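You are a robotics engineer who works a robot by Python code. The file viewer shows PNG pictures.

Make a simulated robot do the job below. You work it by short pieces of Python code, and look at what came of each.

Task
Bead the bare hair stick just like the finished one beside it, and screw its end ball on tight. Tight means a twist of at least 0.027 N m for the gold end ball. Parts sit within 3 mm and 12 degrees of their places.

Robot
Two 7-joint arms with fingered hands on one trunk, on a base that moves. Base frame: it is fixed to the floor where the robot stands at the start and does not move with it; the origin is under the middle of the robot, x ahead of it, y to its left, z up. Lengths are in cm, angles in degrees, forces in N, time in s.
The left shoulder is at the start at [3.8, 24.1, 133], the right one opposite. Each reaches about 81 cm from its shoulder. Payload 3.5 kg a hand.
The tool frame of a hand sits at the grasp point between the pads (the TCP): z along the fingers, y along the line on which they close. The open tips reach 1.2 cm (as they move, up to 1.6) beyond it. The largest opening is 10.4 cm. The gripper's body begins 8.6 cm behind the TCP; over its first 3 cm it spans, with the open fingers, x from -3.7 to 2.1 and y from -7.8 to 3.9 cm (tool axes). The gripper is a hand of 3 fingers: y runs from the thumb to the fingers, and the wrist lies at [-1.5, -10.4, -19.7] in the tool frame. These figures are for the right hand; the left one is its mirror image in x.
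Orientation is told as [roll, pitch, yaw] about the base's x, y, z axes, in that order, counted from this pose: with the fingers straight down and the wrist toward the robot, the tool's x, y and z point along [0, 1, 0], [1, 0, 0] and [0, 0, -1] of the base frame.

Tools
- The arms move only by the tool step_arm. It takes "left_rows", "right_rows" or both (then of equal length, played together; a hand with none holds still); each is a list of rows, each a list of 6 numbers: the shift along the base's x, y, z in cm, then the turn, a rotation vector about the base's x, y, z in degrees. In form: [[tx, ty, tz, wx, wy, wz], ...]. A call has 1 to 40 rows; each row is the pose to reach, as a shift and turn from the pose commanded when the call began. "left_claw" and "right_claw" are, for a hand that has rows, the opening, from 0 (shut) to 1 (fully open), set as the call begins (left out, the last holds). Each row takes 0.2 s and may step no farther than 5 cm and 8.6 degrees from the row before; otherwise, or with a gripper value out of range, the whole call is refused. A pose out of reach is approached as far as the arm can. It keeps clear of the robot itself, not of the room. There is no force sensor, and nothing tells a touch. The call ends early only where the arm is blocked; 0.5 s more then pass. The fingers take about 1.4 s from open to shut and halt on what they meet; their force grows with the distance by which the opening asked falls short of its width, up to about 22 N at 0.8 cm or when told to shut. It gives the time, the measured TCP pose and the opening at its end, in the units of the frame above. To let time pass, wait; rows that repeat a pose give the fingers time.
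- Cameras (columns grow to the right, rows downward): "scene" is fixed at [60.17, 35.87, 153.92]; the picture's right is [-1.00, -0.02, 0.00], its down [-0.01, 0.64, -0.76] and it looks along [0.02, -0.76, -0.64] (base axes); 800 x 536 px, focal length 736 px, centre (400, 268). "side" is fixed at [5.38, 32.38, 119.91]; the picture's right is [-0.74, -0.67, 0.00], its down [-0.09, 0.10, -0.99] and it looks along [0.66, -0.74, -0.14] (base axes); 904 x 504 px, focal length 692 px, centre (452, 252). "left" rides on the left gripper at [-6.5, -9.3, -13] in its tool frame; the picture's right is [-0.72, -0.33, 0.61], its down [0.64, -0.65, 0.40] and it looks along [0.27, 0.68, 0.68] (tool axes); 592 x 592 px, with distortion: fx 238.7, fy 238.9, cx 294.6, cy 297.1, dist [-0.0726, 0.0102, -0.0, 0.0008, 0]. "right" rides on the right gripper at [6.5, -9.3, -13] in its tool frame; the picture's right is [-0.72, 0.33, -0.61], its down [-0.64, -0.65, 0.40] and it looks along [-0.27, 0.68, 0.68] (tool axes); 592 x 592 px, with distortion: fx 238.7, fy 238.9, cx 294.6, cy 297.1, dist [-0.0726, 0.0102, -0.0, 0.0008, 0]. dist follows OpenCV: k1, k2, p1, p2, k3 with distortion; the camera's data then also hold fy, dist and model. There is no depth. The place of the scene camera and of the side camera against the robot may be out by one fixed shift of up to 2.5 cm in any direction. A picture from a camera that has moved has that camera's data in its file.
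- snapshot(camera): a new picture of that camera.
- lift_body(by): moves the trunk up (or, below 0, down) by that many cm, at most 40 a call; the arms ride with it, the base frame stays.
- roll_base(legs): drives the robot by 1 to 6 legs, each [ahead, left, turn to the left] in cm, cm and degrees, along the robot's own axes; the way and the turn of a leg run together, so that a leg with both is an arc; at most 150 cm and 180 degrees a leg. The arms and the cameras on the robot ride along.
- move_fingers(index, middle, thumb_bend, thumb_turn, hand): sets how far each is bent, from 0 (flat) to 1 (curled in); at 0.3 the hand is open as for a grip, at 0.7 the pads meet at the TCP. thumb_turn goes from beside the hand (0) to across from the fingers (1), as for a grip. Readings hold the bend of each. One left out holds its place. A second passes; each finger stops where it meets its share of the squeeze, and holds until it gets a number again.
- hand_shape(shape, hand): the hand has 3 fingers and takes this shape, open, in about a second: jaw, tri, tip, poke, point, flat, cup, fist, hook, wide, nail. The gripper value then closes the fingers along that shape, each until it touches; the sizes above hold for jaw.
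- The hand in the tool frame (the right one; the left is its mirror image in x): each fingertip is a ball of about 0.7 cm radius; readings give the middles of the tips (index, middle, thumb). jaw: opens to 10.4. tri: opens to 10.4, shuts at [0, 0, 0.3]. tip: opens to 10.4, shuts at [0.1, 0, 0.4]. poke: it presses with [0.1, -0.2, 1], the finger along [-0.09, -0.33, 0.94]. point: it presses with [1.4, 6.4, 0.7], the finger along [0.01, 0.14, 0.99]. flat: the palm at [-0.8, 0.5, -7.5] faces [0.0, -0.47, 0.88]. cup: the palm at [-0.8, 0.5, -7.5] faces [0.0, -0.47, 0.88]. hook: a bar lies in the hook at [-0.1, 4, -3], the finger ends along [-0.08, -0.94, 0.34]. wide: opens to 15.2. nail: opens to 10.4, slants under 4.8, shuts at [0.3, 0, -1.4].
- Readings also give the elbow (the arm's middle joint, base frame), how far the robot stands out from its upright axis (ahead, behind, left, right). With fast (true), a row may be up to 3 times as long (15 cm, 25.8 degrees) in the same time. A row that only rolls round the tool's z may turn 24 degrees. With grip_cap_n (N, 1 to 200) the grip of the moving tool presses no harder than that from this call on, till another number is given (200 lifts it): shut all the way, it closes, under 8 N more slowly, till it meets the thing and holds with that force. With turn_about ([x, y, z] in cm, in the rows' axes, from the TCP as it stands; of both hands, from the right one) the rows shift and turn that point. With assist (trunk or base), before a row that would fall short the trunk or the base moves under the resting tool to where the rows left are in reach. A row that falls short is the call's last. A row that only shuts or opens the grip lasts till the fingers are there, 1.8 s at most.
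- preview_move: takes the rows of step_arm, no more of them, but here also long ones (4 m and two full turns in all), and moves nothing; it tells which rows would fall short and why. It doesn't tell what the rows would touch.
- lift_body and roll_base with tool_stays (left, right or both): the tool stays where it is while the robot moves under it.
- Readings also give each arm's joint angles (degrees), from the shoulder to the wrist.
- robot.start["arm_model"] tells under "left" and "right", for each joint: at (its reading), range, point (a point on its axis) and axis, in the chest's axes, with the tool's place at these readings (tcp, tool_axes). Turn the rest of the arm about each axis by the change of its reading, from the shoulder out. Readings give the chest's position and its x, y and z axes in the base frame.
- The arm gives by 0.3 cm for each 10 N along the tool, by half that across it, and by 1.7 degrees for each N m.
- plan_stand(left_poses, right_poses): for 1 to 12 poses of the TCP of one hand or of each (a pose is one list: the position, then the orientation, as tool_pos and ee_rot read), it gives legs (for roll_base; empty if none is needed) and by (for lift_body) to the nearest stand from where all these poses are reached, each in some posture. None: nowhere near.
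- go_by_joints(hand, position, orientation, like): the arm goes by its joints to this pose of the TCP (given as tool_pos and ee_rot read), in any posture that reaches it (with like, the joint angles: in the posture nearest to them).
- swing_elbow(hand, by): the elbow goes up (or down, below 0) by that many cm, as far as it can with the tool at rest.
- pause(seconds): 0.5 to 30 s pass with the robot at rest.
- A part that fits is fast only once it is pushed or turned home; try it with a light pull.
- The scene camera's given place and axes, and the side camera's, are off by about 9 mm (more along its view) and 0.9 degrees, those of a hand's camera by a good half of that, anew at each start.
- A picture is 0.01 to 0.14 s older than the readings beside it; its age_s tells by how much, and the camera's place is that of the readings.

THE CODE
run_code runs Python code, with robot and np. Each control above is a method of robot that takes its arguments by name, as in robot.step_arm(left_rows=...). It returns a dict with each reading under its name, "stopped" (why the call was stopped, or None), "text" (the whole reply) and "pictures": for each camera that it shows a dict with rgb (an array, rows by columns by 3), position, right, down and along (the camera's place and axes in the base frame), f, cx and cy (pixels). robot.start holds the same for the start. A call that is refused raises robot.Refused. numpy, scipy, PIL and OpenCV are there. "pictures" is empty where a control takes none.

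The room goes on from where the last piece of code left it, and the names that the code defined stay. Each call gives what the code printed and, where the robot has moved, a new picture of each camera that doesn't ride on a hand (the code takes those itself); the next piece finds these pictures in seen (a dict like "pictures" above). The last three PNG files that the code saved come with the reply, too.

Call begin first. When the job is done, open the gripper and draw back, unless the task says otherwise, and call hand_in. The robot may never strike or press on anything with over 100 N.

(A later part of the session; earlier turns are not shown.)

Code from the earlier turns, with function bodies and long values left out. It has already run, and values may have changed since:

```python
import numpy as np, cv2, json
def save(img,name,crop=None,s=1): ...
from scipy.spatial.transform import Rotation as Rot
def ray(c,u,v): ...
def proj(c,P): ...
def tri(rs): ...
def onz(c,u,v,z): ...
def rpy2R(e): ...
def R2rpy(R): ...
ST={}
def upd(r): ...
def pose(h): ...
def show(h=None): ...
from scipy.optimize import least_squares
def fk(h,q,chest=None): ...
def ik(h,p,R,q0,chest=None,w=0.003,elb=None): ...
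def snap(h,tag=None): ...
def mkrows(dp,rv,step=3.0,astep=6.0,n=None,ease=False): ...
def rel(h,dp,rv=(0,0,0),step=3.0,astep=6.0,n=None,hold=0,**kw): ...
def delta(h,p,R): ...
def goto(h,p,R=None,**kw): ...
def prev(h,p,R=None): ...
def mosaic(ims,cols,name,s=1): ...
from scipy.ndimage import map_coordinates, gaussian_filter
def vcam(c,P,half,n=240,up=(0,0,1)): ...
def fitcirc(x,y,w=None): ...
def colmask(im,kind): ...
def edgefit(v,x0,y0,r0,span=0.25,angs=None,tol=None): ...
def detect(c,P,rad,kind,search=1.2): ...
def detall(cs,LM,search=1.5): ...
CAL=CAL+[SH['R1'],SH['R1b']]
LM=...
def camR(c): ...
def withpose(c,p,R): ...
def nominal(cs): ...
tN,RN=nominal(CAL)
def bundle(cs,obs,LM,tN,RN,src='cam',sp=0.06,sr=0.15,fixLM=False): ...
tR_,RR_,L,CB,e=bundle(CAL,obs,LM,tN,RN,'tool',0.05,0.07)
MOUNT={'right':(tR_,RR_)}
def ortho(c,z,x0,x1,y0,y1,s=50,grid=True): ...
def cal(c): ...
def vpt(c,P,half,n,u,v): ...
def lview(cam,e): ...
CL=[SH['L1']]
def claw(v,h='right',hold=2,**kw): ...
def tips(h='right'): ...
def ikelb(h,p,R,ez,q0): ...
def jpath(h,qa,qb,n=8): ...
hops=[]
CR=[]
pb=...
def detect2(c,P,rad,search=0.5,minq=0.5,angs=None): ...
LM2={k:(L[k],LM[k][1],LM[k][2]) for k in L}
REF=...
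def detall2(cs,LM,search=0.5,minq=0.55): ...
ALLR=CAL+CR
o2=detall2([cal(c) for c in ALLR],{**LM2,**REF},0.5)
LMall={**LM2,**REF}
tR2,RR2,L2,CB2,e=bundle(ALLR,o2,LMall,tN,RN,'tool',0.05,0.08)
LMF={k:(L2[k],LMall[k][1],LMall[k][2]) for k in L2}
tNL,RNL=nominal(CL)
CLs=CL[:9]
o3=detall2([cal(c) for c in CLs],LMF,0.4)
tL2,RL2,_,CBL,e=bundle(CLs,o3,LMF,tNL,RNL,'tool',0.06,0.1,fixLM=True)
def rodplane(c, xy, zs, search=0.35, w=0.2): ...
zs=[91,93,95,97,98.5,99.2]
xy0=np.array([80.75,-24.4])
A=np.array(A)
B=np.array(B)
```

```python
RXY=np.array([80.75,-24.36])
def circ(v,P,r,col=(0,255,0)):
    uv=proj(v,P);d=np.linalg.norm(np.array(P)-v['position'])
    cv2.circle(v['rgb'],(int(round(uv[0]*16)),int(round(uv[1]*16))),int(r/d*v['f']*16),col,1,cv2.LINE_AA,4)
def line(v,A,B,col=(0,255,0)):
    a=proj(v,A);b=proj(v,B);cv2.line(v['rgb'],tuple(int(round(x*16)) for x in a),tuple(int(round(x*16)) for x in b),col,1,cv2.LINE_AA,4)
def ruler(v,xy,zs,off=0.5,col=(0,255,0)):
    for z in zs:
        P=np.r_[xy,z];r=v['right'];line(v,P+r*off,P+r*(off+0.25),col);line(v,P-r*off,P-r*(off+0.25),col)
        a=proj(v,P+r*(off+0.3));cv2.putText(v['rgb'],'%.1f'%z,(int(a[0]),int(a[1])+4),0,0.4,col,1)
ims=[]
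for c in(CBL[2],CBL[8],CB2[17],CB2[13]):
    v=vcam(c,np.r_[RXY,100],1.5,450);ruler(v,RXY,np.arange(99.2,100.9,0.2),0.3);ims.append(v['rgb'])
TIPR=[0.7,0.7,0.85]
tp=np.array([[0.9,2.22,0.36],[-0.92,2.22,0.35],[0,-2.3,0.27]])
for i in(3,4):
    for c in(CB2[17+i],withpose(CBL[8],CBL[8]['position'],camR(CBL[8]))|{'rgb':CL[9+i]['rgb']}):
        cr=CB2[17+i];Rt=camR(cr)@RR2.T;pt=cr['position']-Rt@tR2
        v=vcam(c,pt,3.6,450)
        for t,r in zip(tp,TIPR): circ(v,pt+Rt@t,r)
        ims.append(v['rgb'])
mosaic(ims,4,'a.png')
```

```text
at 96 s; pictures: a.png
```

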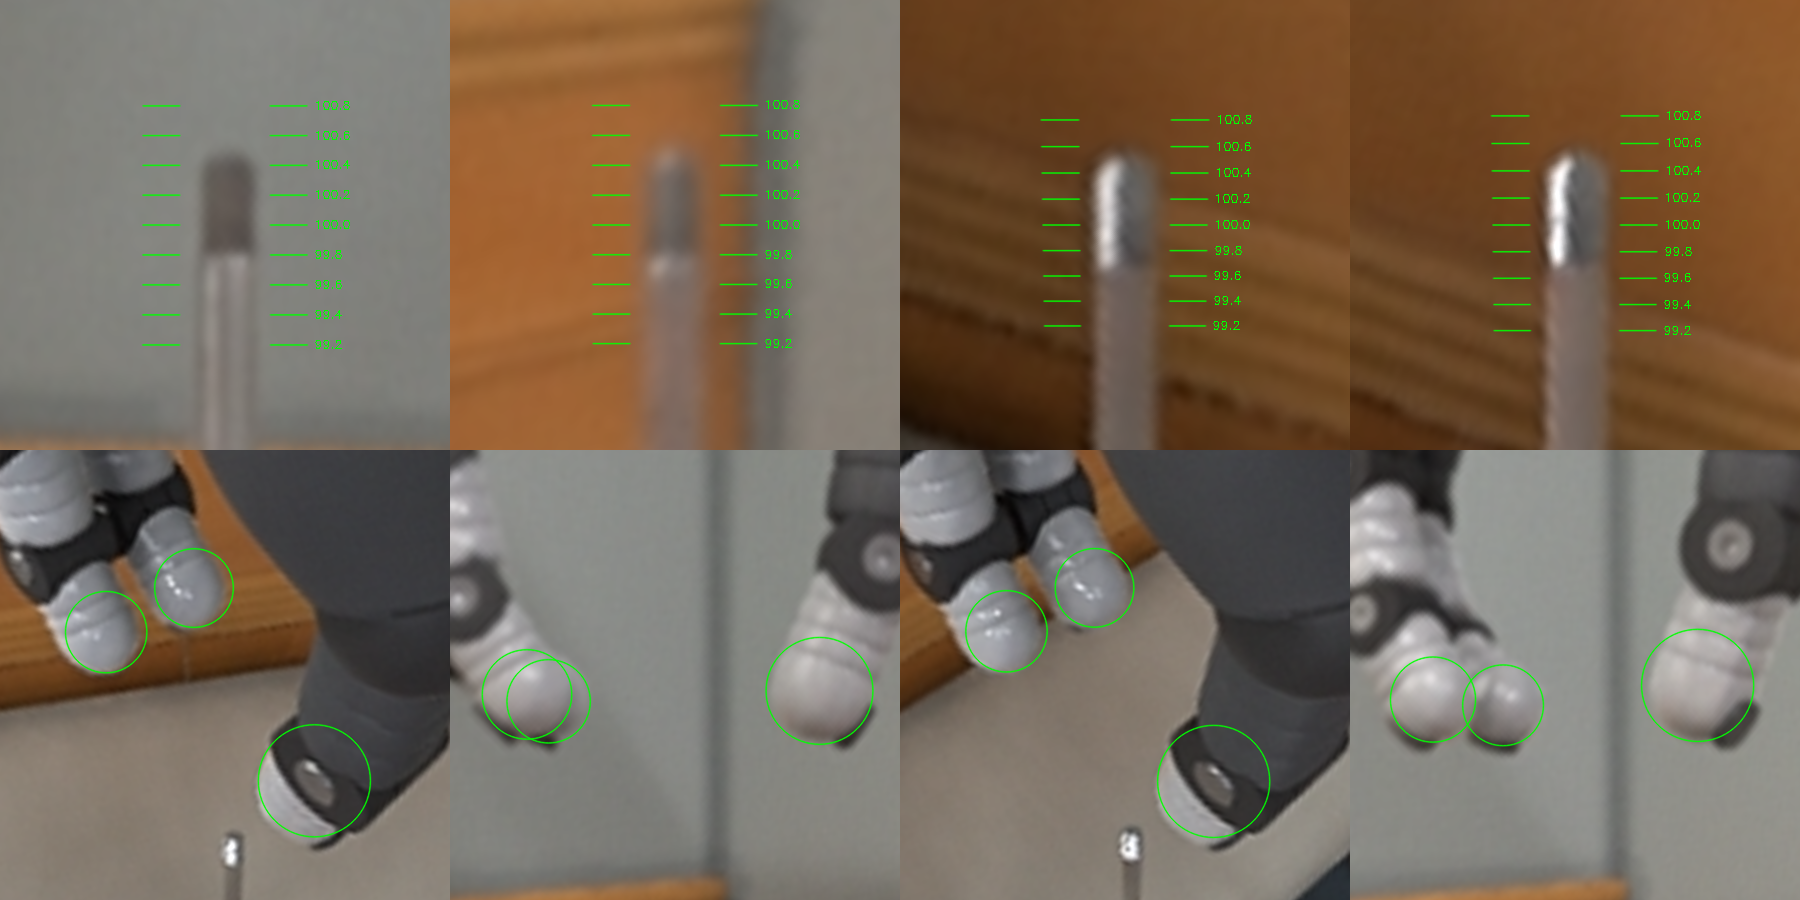

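```python
ZT=100.48
def blob(c,P,rad,kind,search=0.5):
    uv=proj(c,P)
    if uv.min()<14 or uv.max()>578: return None
    v=vcam(c,P,rad+search,200);m=colmask(v['rgb'],kind).astype(np.uint8)
    m=cv2.morphologyEx(m,cv2.MORPH_CLOSE,np.ones((5,5),np.uint8))
    cs,_=cv2.findContours(m,cv2.RETR_EXTERNAL,cv2.CHAIN_APPROX_NONE)
    if not cs: return None
    k=max(cs,key=cv2.contourArea);h=cv2.convexHull(k);M=cv2.moments(h)
    if M['m00']<50: return None
    sc=v['f']/v['d'];x,y,w,hh=cv2.boundingRect(h)
    return dict(ray=ray(v,x+(w-1)/2,y+(hh-1)/2),w=w/sc,h=hh/sc,v=v,el=np.degrees(np.arcsin(-v['along'][2])))
OBJ={k:L2[k].copy() for k in LM2}
for k,P in(('gold1',[78.95,-44.95,79.36]),('gold2',[83.6,-52,78.8])):
    bs=[b for b in(blob(c,P,0.7,'gold') for c in CB2) if b and 1.3<b['w']<1.6 and b['h']>1.15]
    p,e=tri([b['ray'] for b in bs]);print(k,p,e);OBJ[k]=p
    print([(round(b['el']),round(b['w'],2),round(b['h'],2)) for b in bs])
TCPY={0.7:0.21,1.0:0.17,0.8:0.2}
def tcp_for(P,yaw,yb,z):
    R=rpy2R([0,0,yaw]);p=np.array(P,float)-R@np.array([0,yb,0]);p[2]=z;return p
goto('right',[79,-40,103],[0,0,20]);
claw(0.2)
p=tcp_for(OBJ['gold1'],5,0.21,82.5);goto('right',p+[0,0,3],[0,0,5]);goto('right',p,[0,0,5],hold=1);show('right')
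c=cal(snap('right'));v=vcam(c,OBJ['gold1']+[0,0,1],4,700);circ(v,OBJ['gold1'],0.7)
for t,r in zip(tips(),TIPR): circ(v,c['tp']+c['tR']@t,r,(255,0,0))
save(v['rgb'],'a.png')
```

```text
gold1 [ 78.86 -44.96  79.41] [0.0, 0.01, 0.04, 0.01, 0.0, 0.01, 0.01, 0.04, 0.02, 0.02, 0.04, 0.01, 0.03, 0.07, 0.07, 0.04, 0.07, 0.03]
[(67, np.float64(1.49), np.float64(1.37)), (82, np.float64(1.49), np.float64(1.42)), (74, np.float64(1.46), np.float64(1.4)), (71, np.float64(1.48), np.float64(1.39)), (76, np.float64(1.45), np.float64(1.44)), (82, np.float64(1.45), np.float64(1.46)), (70, np.float64(1.48), np.float64(1.37)), (71, np.float64(1.44), np.float64(1.36)), (70, np.float64(1.46), np.float64(1.4)), (50, np.float64(1.4), np.float64(1.18)), (64, np.float64(1.49), np.float64(1.3)), (66, np.float64(1.51), np.float64(1.36)), (66, np.float64(1.5), np.float64(1.33)), (63, np.float64(1.36), np.float64(1.3)), (62, np.float64(1.4), np.float64(1.36)), (64, np.float64(1.37), np.float64(1.43)), (58, np.float64(1.37), np.float64(1.2)), (68, np.float64(1.45), np.float64(1.44))]
gold2 [ 83.85 -52.26  78.87] [0.02, 0.03, 0.03, 0.05, 0.02, 0.02, 0.04, 0.02, 0.01, 0.05, 0.05, 0.02, 0.02, 0.02]
[(55, np.float64(1.39), np.float64(1.22)), (62, np.float64(1.4), np.float64(1.3)), (59, np.float64(1.43), np.float64(1.24)), (47, np.float64(1.31), np.float64(1.22)), (62, np.float64(1.43), np.float64(1.33)), (66, np.float64(1.43), np.float64(1.32)), (52, np.float64(1.42), np.float64(1.18)), (52, np.float64(1.42), np.float64(1.2)), (54, np.float64(1.37), np.float64(1.16)), (53, np.float64(1.37), np.float64(1.16)), (53, np.float64(1.36), np.float64(1.19)), (52, np.float64(1.37), np.float64(1.18)), (55, np.float64(1.34), np.float64(1.2)), (51, np.float64(1.36), np.float64(1.19))]
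right [78.49, -44.86, 82.52] [0.2, -0.5, 4.7] w 2.06 elb [42.4, -55.9, 108.56] q [39.6, 71.3, -46.7, 100.2, 55.0, -44.6, 27.5]
at 101 s; pictures: scene, side, a.png
```

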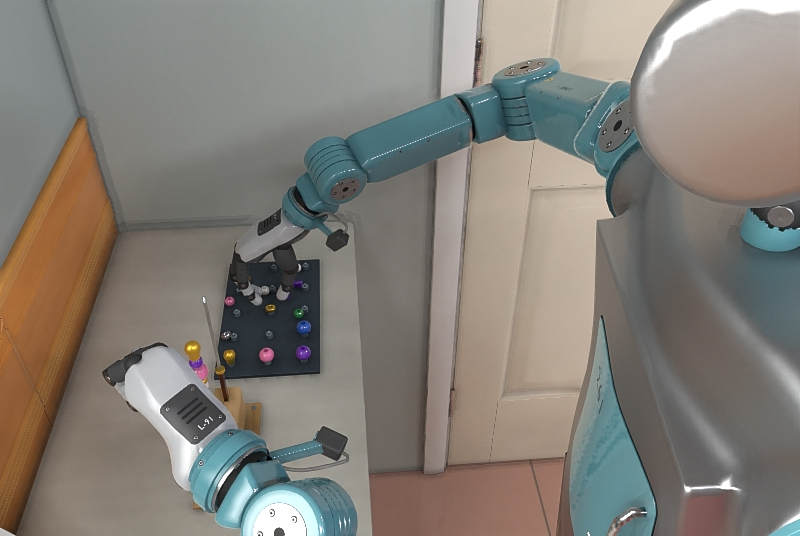

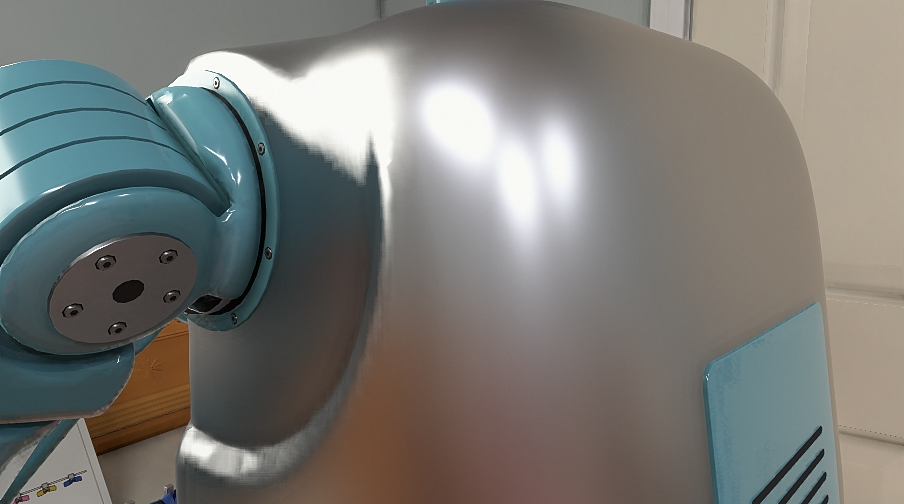

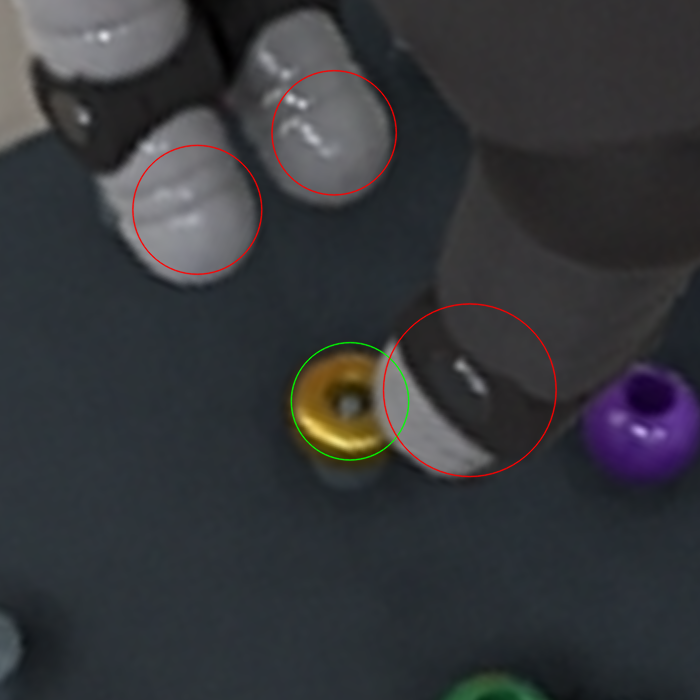

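```python
ACT=set(LMF)
def refine(c,verbose=False):
    c=cal(c);t,R=MOUNT[c['hand']]
    ob=detall2([c],{k:LMF[k] for k in ACT},0.35,0.6)
    c0=withpose(c,np.zeros(3),np.eye(3))
    dirs=np.array([ray(c0,*o[2]['uv'])[1] for o in ob]).reshape(-1,3);Ls=np.array([LMF[o[1]][0] for o in ob]).reshape(-1,3)
    def un(x):
        Rt=Rot.from_rotvec(np.radians(x[3:])).as_matrix()@c['tR'];pt=c['tp']+x[:3];return pt,Rt,pt+Rt@t,Rt@R
    def f(x):
        pt,Rt,pc,Rc=un(x);d=(Ls-pc)@Rc;d/=np.linalg.norm(d,axis=1)[:,None]
        return np.r_[((d-dirs)*238/0.2).ravel(),x[:3]/0.06,x[3:]/0.1]
    s=least_squares(f,np.zeros(6),loss='soft_l1',f_scale=2)
    pt,Rt,pc,Rc=un(s.x);d=withpose(c,pc,Rc);d['tp']=pt;d['tR']=Rt;d['nlm']=[o[1] for o in ob]
    if verbose: print('refine',d['nlm'],s.x,'cost %.1f'%s.cost)
    return d
def look(h='right',verbose=False): return refine(snap(h),verbose)
def settle(p,e,tol=0.04,atol=0.3,n=4,h='right'):
    R=rpy2R(e) if np.shape(e)==(3,) else e
    for i in range(n+1):
        c=look(h);dp=np.array(p)-c['tp'];rv=Rot.from_matrix(R@c['tR'].T).as_rotvec(degrees=True)
        if (np.abs(dp).max()<tol and np.abs(rv).max()<atol) or i==n: break
        rel(h,dp,rv,step=0.8,hold=1)
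    print('settled',i,'err',dp,rv,len(c['nlm']))
    return c
def handview(c,P=None,rad=0.7,half=3.2,n=560):
    v=vcam(c,c['tp'] if P is None else P,half,n)
    v['rgb']=(255*(v['rgb']/255.)**0.8).astype(np.uint8)
    if P is not None and rad: circ(v,P,rad)
    return v
ACT.discard('x')
P=OBJ['gold1']
c1=settle(tcp_for(P,5,0.21,81.3),[0,0,5])
c2=settle(tcp_for(P,5,0.21,79.8),[0,0,5]);show('right')
mosaic([handview(c1,P)['rgb'],handview(c2,P)['rgb']],2,'a.png')
```

```text
settled 4 err [-0.03  0.    0.07] [ 0.13 -0.05 -0.13] 7
settled 4 err [-0.01 -0.04  0.02] [-0.38 -0.22  0.02] 6
right [78.66, -45.0, 79.88] [0.3, 0.2, 5.1] w 2.18 elb [42.72, -55.4, 107.42] q [39.7, 69.2, -49.9, 96.5, 54.0, -41.4, 26.7]
at 107 s; pictures: scene, side, a.png
```

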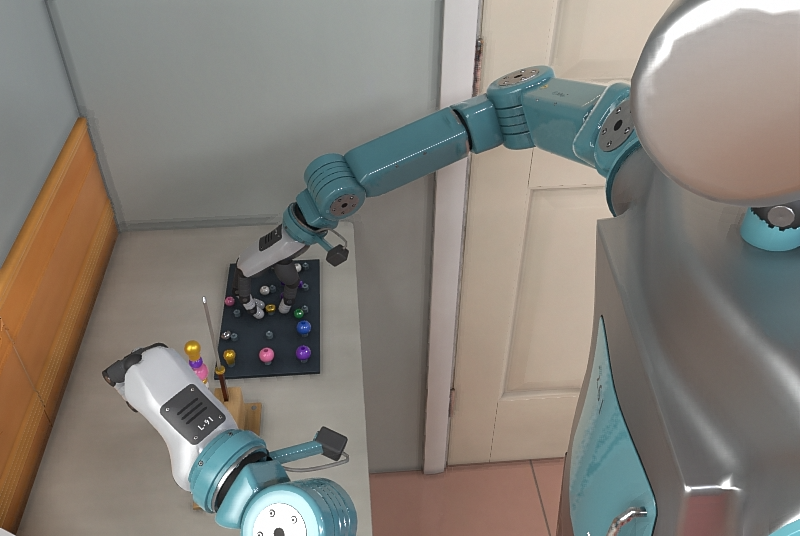

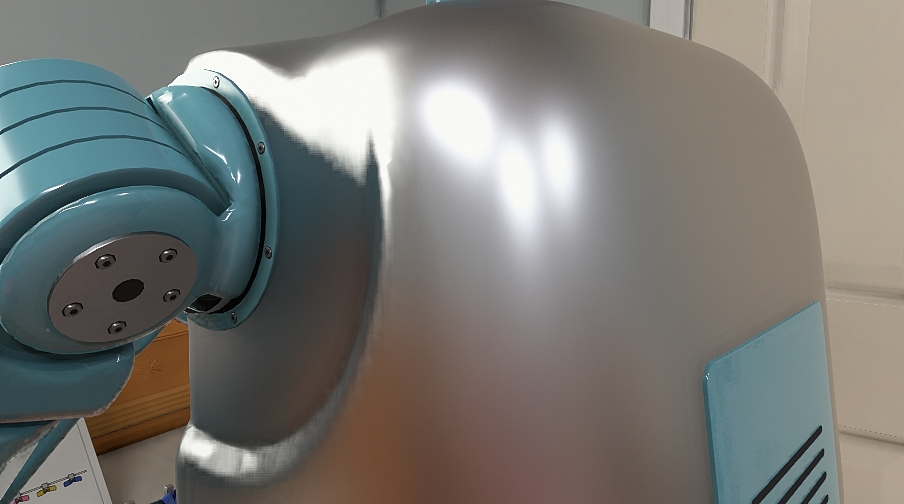

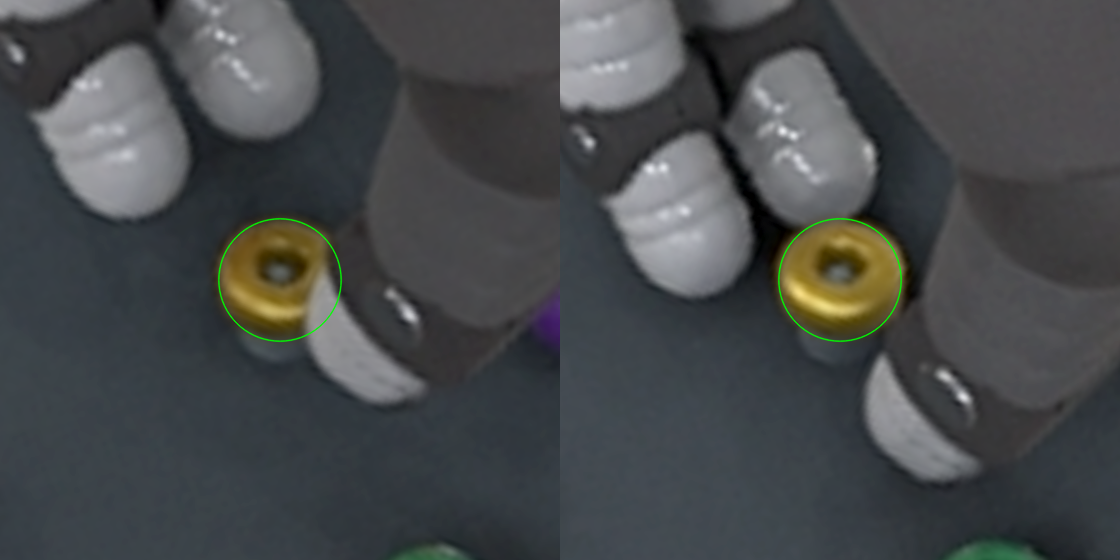

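```python
claw(0.0,hold=8,grip_cap_n=5);print(ST['right_gripper_width'],ST['right_fingertips'])
c1=look()
rel('right',[0,0,0.8],step=0.3,hold=1);c2=look();print(ST['right_gripper_width'],ST['right_fingertips'])
rel('right',[0,0,3],step=0.8,hold=1);c3=look();print(ST['right_gripper_width'],ST['right_fingertips'])
Pt=c1['tR'].T@(P-c1['tp']);print(Pt)
mosaic([handview(c,c['tp']+c['tR']@Pt)['rgb'] for c in(c1,c2,c3)],3,'a.png')
```

```text
0.57 [[0.95, 0.82, 0.37], [-0.9, 1.14, 0.39], [0.13, -1.05, 0.26]]
0.41 [[0.95, 0.82, 0.37], [-0.9, 1.14, 0.39], [0.01, -1.18, 0.34]]
0.57 [[0.95, 0.82, 0.37], [-0.89, 1.08, 0.44], [0.01, -1.18, 0.34]]
[-0.06  0.22  0.39]
at 111 s; pictures: scene, side, a.png
```

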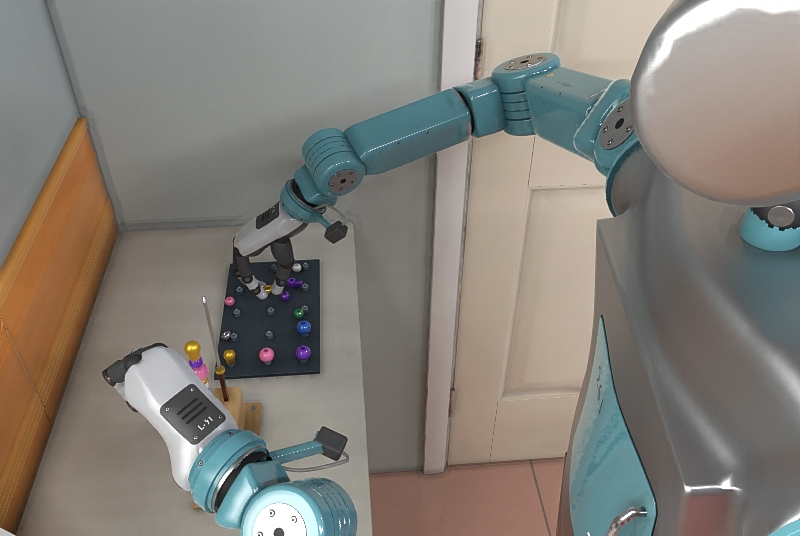

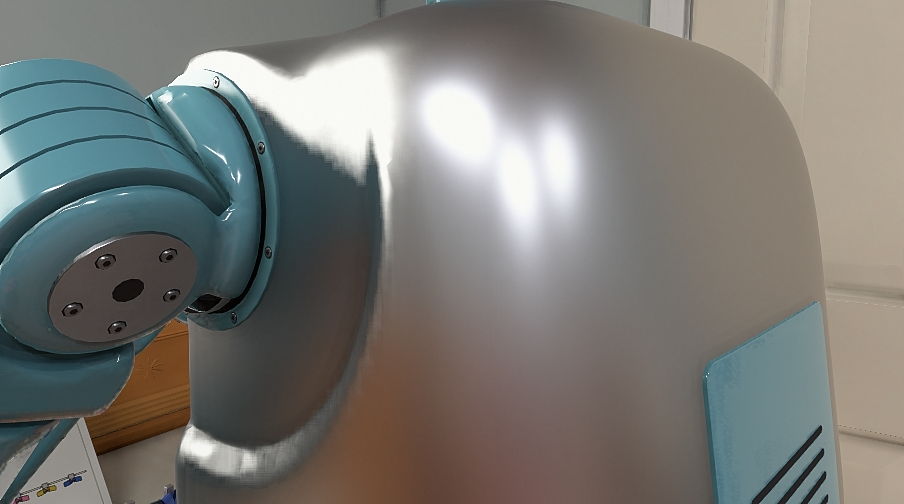

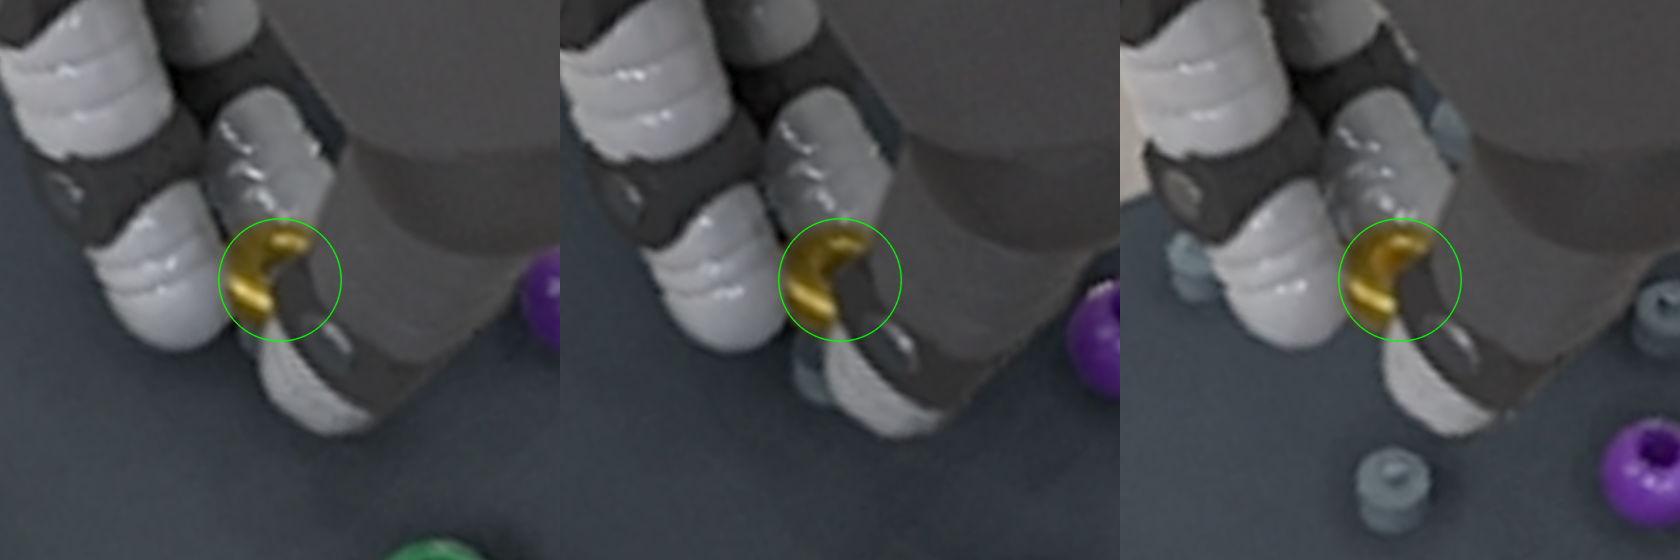

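```python
YAW=35
def carry(Pt,zobj,yaw=YAW):
    p,R=pose('right');Rt=rpy2R([0,0,yaw])
    mid=np.array([80,-38,98.])
    goto('right',[p[0],min(p[1],-36) if p[2]>84 else p[1],max(p[2],86)],step=2)
    goto('right',mid,[0,0,yaw*0.7],step=2.5)
    goto('right',[80.5,-31,104.5],[0,0,yaw],step=2.5)
    tgt=np.r_[RXY,zobj]-Rt@Pt
    goto('right',np.r_[tgt[:2],104.5],[0,0,yaw],step=2)
    return settle(tgt,[0,0,yaw],tol=0.06,n=2)
def both(Pt,rad=0.7,half=2.4,n=600,draw=True,name='a.png'):
    c=look('right');l=look('left');P=c['tp']+c['tR']@Pt;ims=[]
    for k in(c,l):
        v=vcam(k,np.r_[RXY,(ZT+P[2])/2],half,n);v['rgb']=(255*(v['rgb']/255.)**0.8).astype(np.uint8)
        if draw:
            circ(v,P,rad);line(v,np.r_[RXY,ZT-1.5],np.r_[RXY,ZT-2.5],(0,255,255));line(v,np.r_[RXY,P[2]+1.1],np.r_[RXY,P[2]+2.5],(0,255,255))
        ims.append(v['rgb'])
    if name: mosaic(ims,2,name)
    return c,l,P
Pt=np.array([-0.12,0.15,0.39])
c=carry(Pt,102.3);show()
c,l,P=both(Pt);print(P,c['nlm'],l['nlm'])
```

```text
settled 2 err [-0.    0.03 -0.08] [ 0.26 -0.31 -0.27] 8
left [83.75, -8.43, 104.42] [0.5, -60.0, -35.5] w 9.6 elb [52.91, 27.34, 94.37] q [43.6, 18.2, -49.4, 112.6, -14.0, -33.2, 47.9]
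right [80.51, -24.38, 102.81] [0.0, 0.5, 35.2] w 0.52 elb [55.23, -49.12, 110.26] q [74.6, 48.4, -47.4, 107.5, 71.4, -81.8, 14.1]
[ 80.76 -24.39 102.37] ['Purple', 'ball', 'Pink', 'rPink', 'green', 'Blue', 'pink', 'white2', 'rball'] ['rPink', 'rPurple', 'rpurple']
at 118 s; pictures: scene, side, a.png
```

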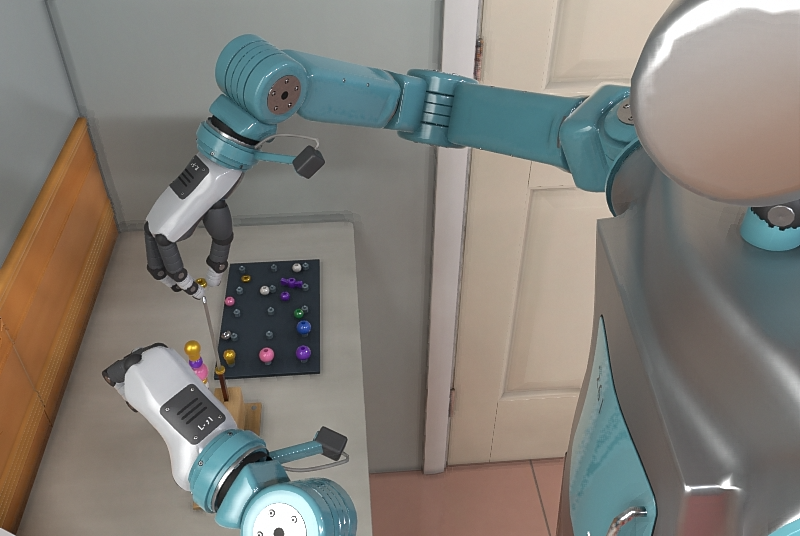

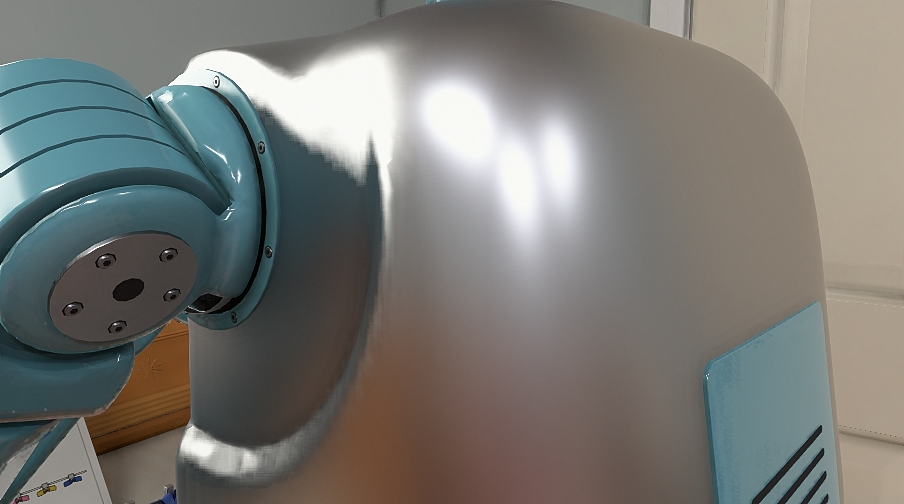

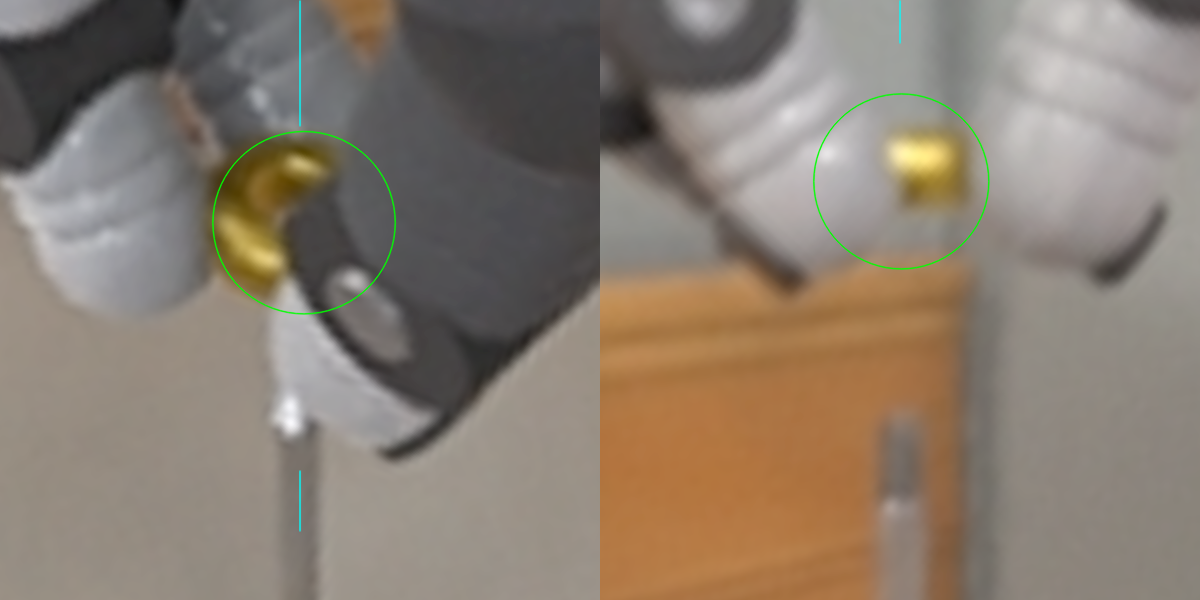

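```python
def views2(Pt,rad=0.7,half=1.9,n=420,draw=True):
    c=look('right');l=look('left');P=c['tp']+c['tR']@Pt;ims=[]
    for k in(c,l):
        v=vcam(k,np.r_[RXY,P[2]-0.4],half,n);v['rgb']=(255*(v['rgb']/255.)**0.8).astype(np.uint8)
        if draw:
            circ(v,P,rad);line(v,np.r_[RXY,P[2]-1.7],np.r_[RXY,P[2]-3.5],(0,255,255));line(v,np.r_[RXY,P[2]+1.1],np.r_[RXY,P[2]+2.5],(0,255,255))
        ims.append(v['rgb'])
    return c,l,P,ims
def lower(Pt,zs,rad=0.7,name='a.png',corr=True):
    top=[];bot=[];c=look();P=c['tp']+c['tR']@Pt
    for z in zs:
        d=np.r_[RXY,z]-P
        if not corr: d[:2]=0
        rel('right',d,step=0.2,hold=1)
        c,l,P,ims=views2(Pt,rad);top.append(ims[0]);bot.append(ims[1]);print(z,P,ST['right_gripper_width'],ST['right_fingertips'])
    mosaic(top+bot,len(zs),name)
    return c,l,P
Pt=np.array([-0.12,0.18,0.32])
c,l,P=lower(Pt,[101.1,100.65,100.25])
```

```text
101.1 [ 80.82 -24.35 101.08] 0.52 [[0.95, 0.82, 0.37], [-0.89, 1.08, 0.44], [0.01, -1.18, 0.34]]
100.65 [ 80.73 -24.4  100.67] 0.52 [[0.95, 0.82, 0.37], [-0.89, 1.08, 0.44], [0.01, -1.18, 0.34]]
100.25 [ 80.75 -24.34 100.2 ] 0.52 [[0.95, 0.82, 0.37], [-0.89, 1.08, 0.44], [0.01, -1.18, 0.34]]
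at 121 s; pictures: scene, side, a.png
```

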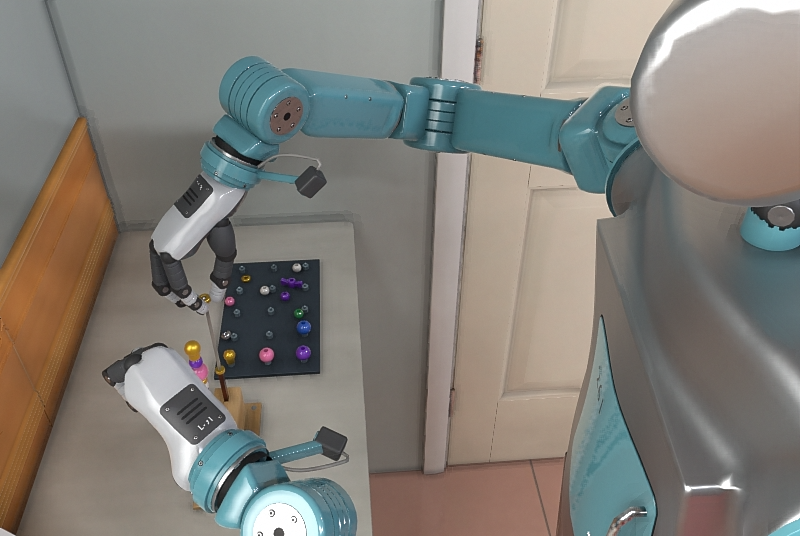

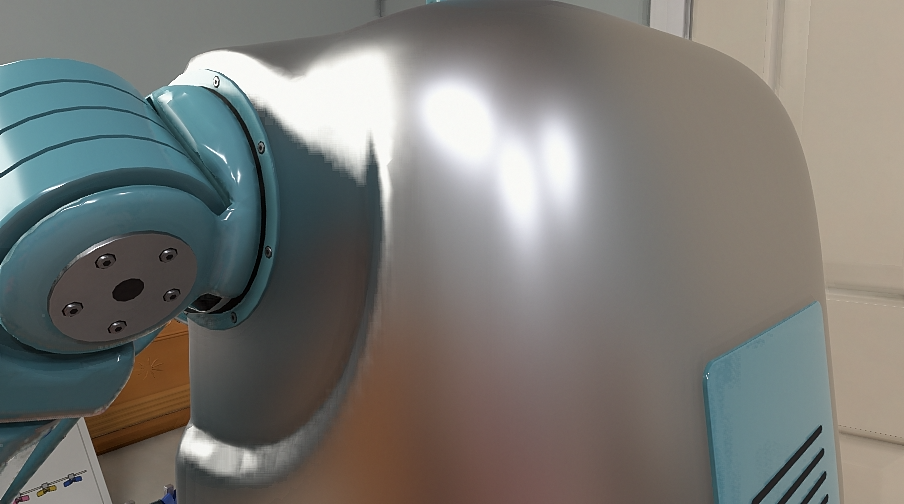

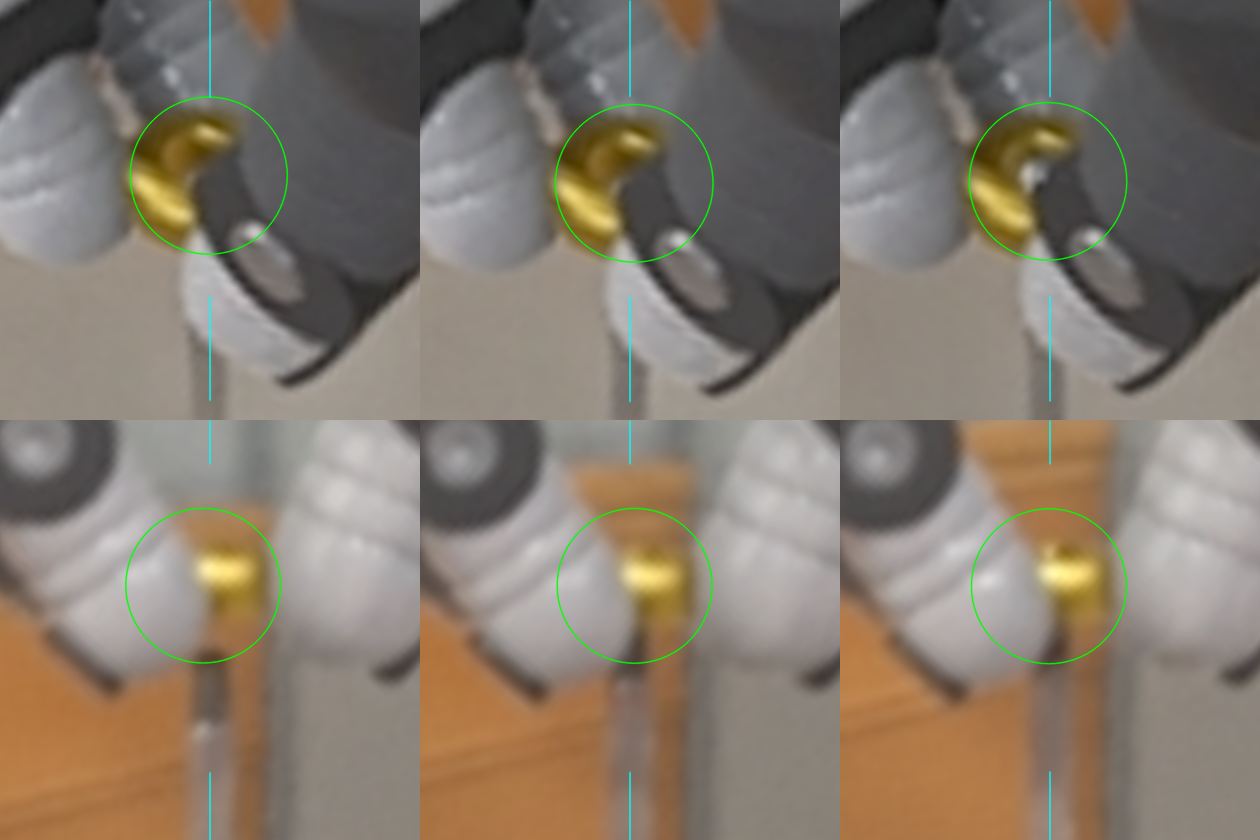

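```python
c,l,P=lower(Pt,[99.5,98.3,97.0])
def release(op=0.2,up=104.5):
    claw(op,hold=5)
    c=look();
    rel('right',[0,0,up-c['tp'][2]],step=1.2,hold=1)
    l=look('left');v=vcam(l,[80.4,-21,95.5],8.5,900);save(v['rgb'],'b.png');return l
l=release()
```

```text
99.5 [ 80.76 -24.33  99.52] 0.52 [[0.95, 0.82, 0.37], [-0.89, 1.08, 0.44], [0.01, -1.18, 0.34]]
98.3 [ 80.7  -24.32  98.26] 0.52 [[0.95, 0.82, 0.37], [-0.89, 1.08, 0.44], [0.01, -1.18, 0.34]]
97.0 [ 80.78 -24.41  97.02] 0.52 [[0.95, 0.82, 0.37], [-0.89, 1.08, 0.44], [0.01, -1.18, 0.34]]
at 130 s; pictures: scene, side, a.png, b.png
```

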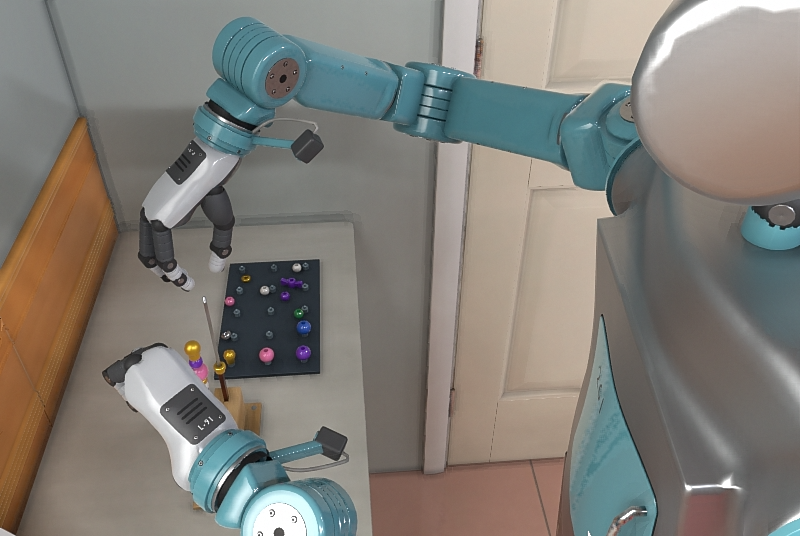

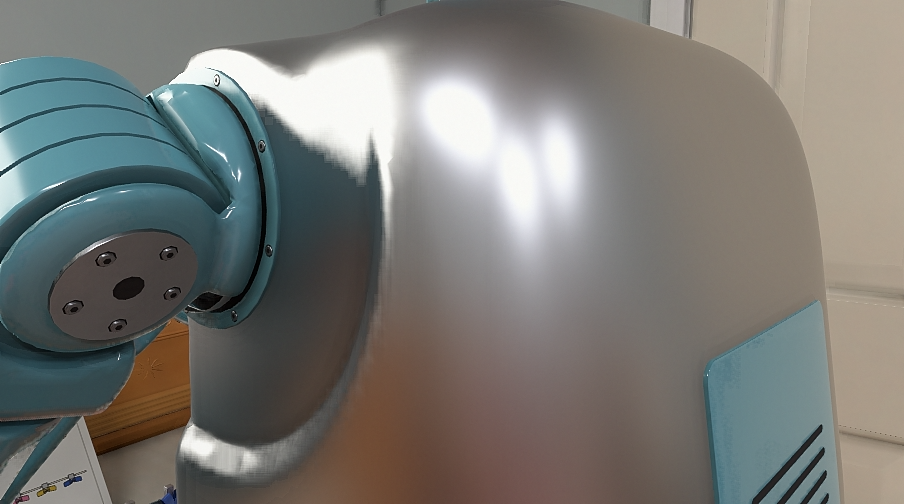

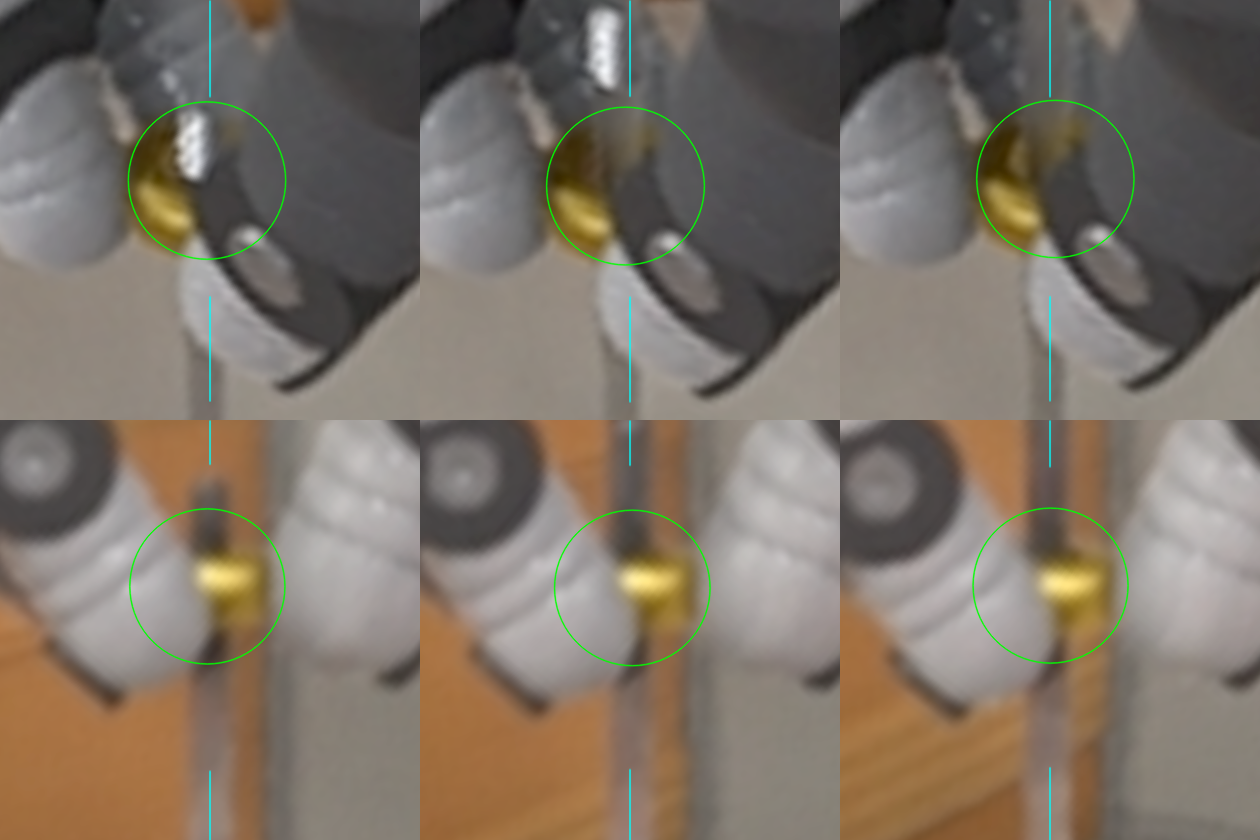

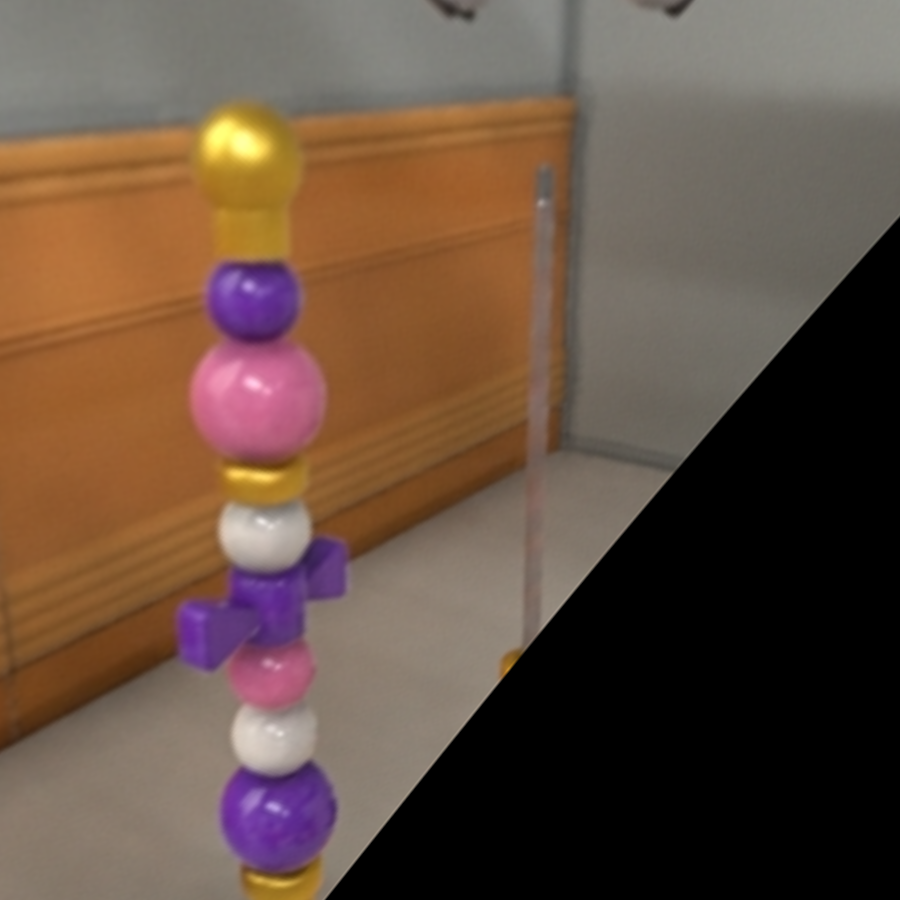

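```python
def leave():
    p,R=pose('right')
    if p[1]>-30:
        assert p[2]>103
        goto('right',[80,-33,104],[0,0,25],step=2.5)
def approach(k,yaw,yb,z,op,rad=0.7):
    P=OBJ[k];leave();claw(op)
    p=tcp_for(P,yaw,yb,z)
    pc,_=pose('right')
    if pc[2]>95: goto('right',[(p[0]+pc[0])/2,min(p[1],-38),95],[0,0,yaw/2+10],step=2.5)
    goto('right',np.r_[p[:2],86],[0,0,yaw],step=2.5)
    c1=settle(np.r_[p[:2],P[2]+rad+1.7],[0,0,yaw],tol=0.08,atol=0.5,n=2)
    c2=settle(p+[0,0,0.35],[0,0,yaw],tol=0.06,atol=0.5,n=2)
    rel('right',p-c2['tp'],step=0.3,hold=1);c2=look();print('at',c2['tp'],'want',p,R2rpy(c2['tR']),'elbow',ST['right_elbow'])
    mosaic([handview(c1,P,rad)['rgb'],handview(c2,P,rad)['rgb']],2,'a.png');return c2
c=approach('Purple',-20,0.17,80.36,0.28,1.0)
```

```text
settled 2 err [-0.07  0.02  0.07] [-0.07 -0.19  0.01] 2
settled 1 err [ 0.    0.01 -0.04] [ 0.29  0.24 -0.24] 3
at [ 72.61 -35.39  80.42] want [ 72.69 -35.4   80.36] [ -0.21  -0.28 -19.8 ] elbow [43.77, -53.93, 104.1]
at 138 s; pictures: scene, side, a.png
```

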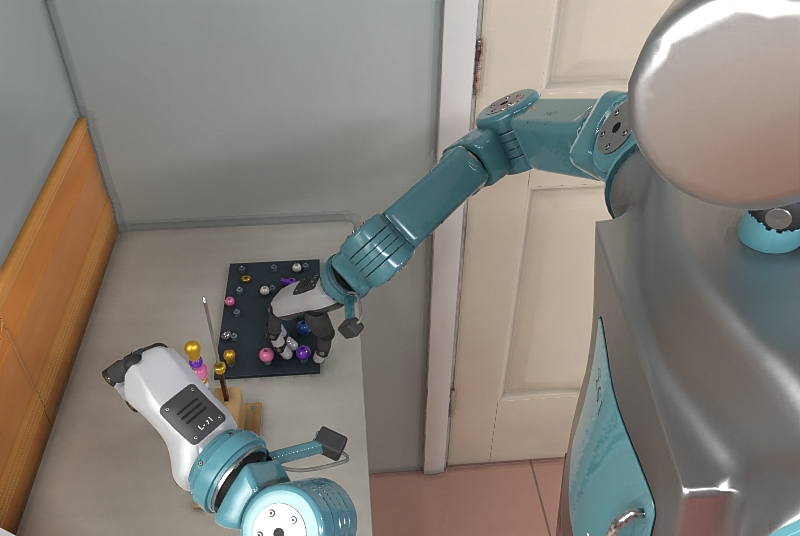

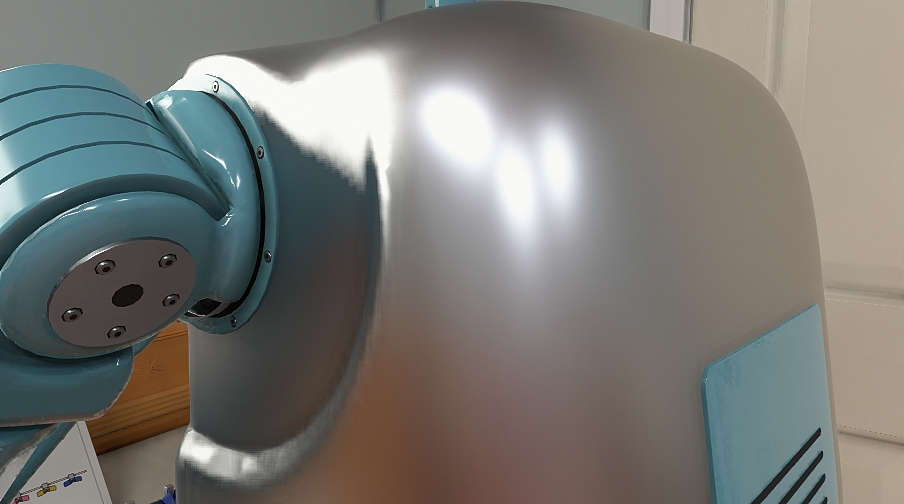

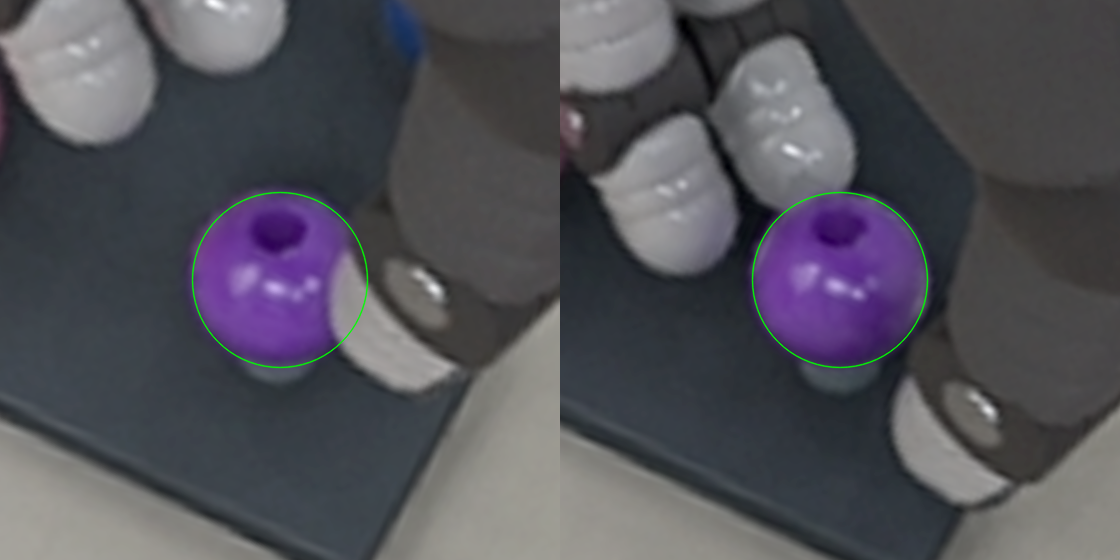

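```python
def holemark(v,P,axis,rad,hr=0.28,col=(255,255,0)):
    h=np.sqrt(rad**2-hr**2);axis=np.array(axis,float);u=np.cross(axis,[1,0,0]);u/=np.linalg.norm(u);w=np.cross(axis,u)
    th=np.linspace(0,2*np.pi,24);pts=proj(v,P+axis*h+hr*(np.cos(th)[:,None]*u+np.sin(th)[:,None]*w))
    cv2.polylines(v['rgb'],[np.round(pts*16).astype(np.int32)],True,col,1,cv2.LINE_AA,4)
def grab(k,rad,cap=5,lift=True):
    P=OBJ[k];ACT.discard(k)
    claw(0.0,hold=8,grip_cap_n=cap);print(ST['right_gripper_width'],ST['right_fingertips'])
    c1=look();Pt=c1['tR'].T@(P-c1['tp']);cs=[c1]
    if lift:
        rel('right',[0,0,0.9],step=0.3,hold=1);cs.append(look())
        rel('right',[0,0,2.5],step=0.8,hold=1);cs.append(look());print(ST['right_gripper_width'],ST['right_fingertips'])
    ims=[]
    for c in cs:
        Q=c['tp']+c['tR']@Pt;v=handview(c,Q,rad,half=2.2,n=520);holemark(v,Q,[0,0,1],rad);ims.append(v['rgb'])
    mosaic(ims,3,'a.png');print('Pt',Pt);return Pt
Pt=grab('Purple',1.0)
```

```text
1.06 [[0.93, 1.21, 0.51], [-0.96, 1.44, 0.4], [-0.04, -1.32, 0.26]]
1.05 [[0.9, 1.14, 0.42], [-0.96, 1.44, 0.4], [-0.02, -1.4, 0.29]]
Pt [-0.    0.27  0.45]
at 143 s; pictures: scene, side, a.png
```

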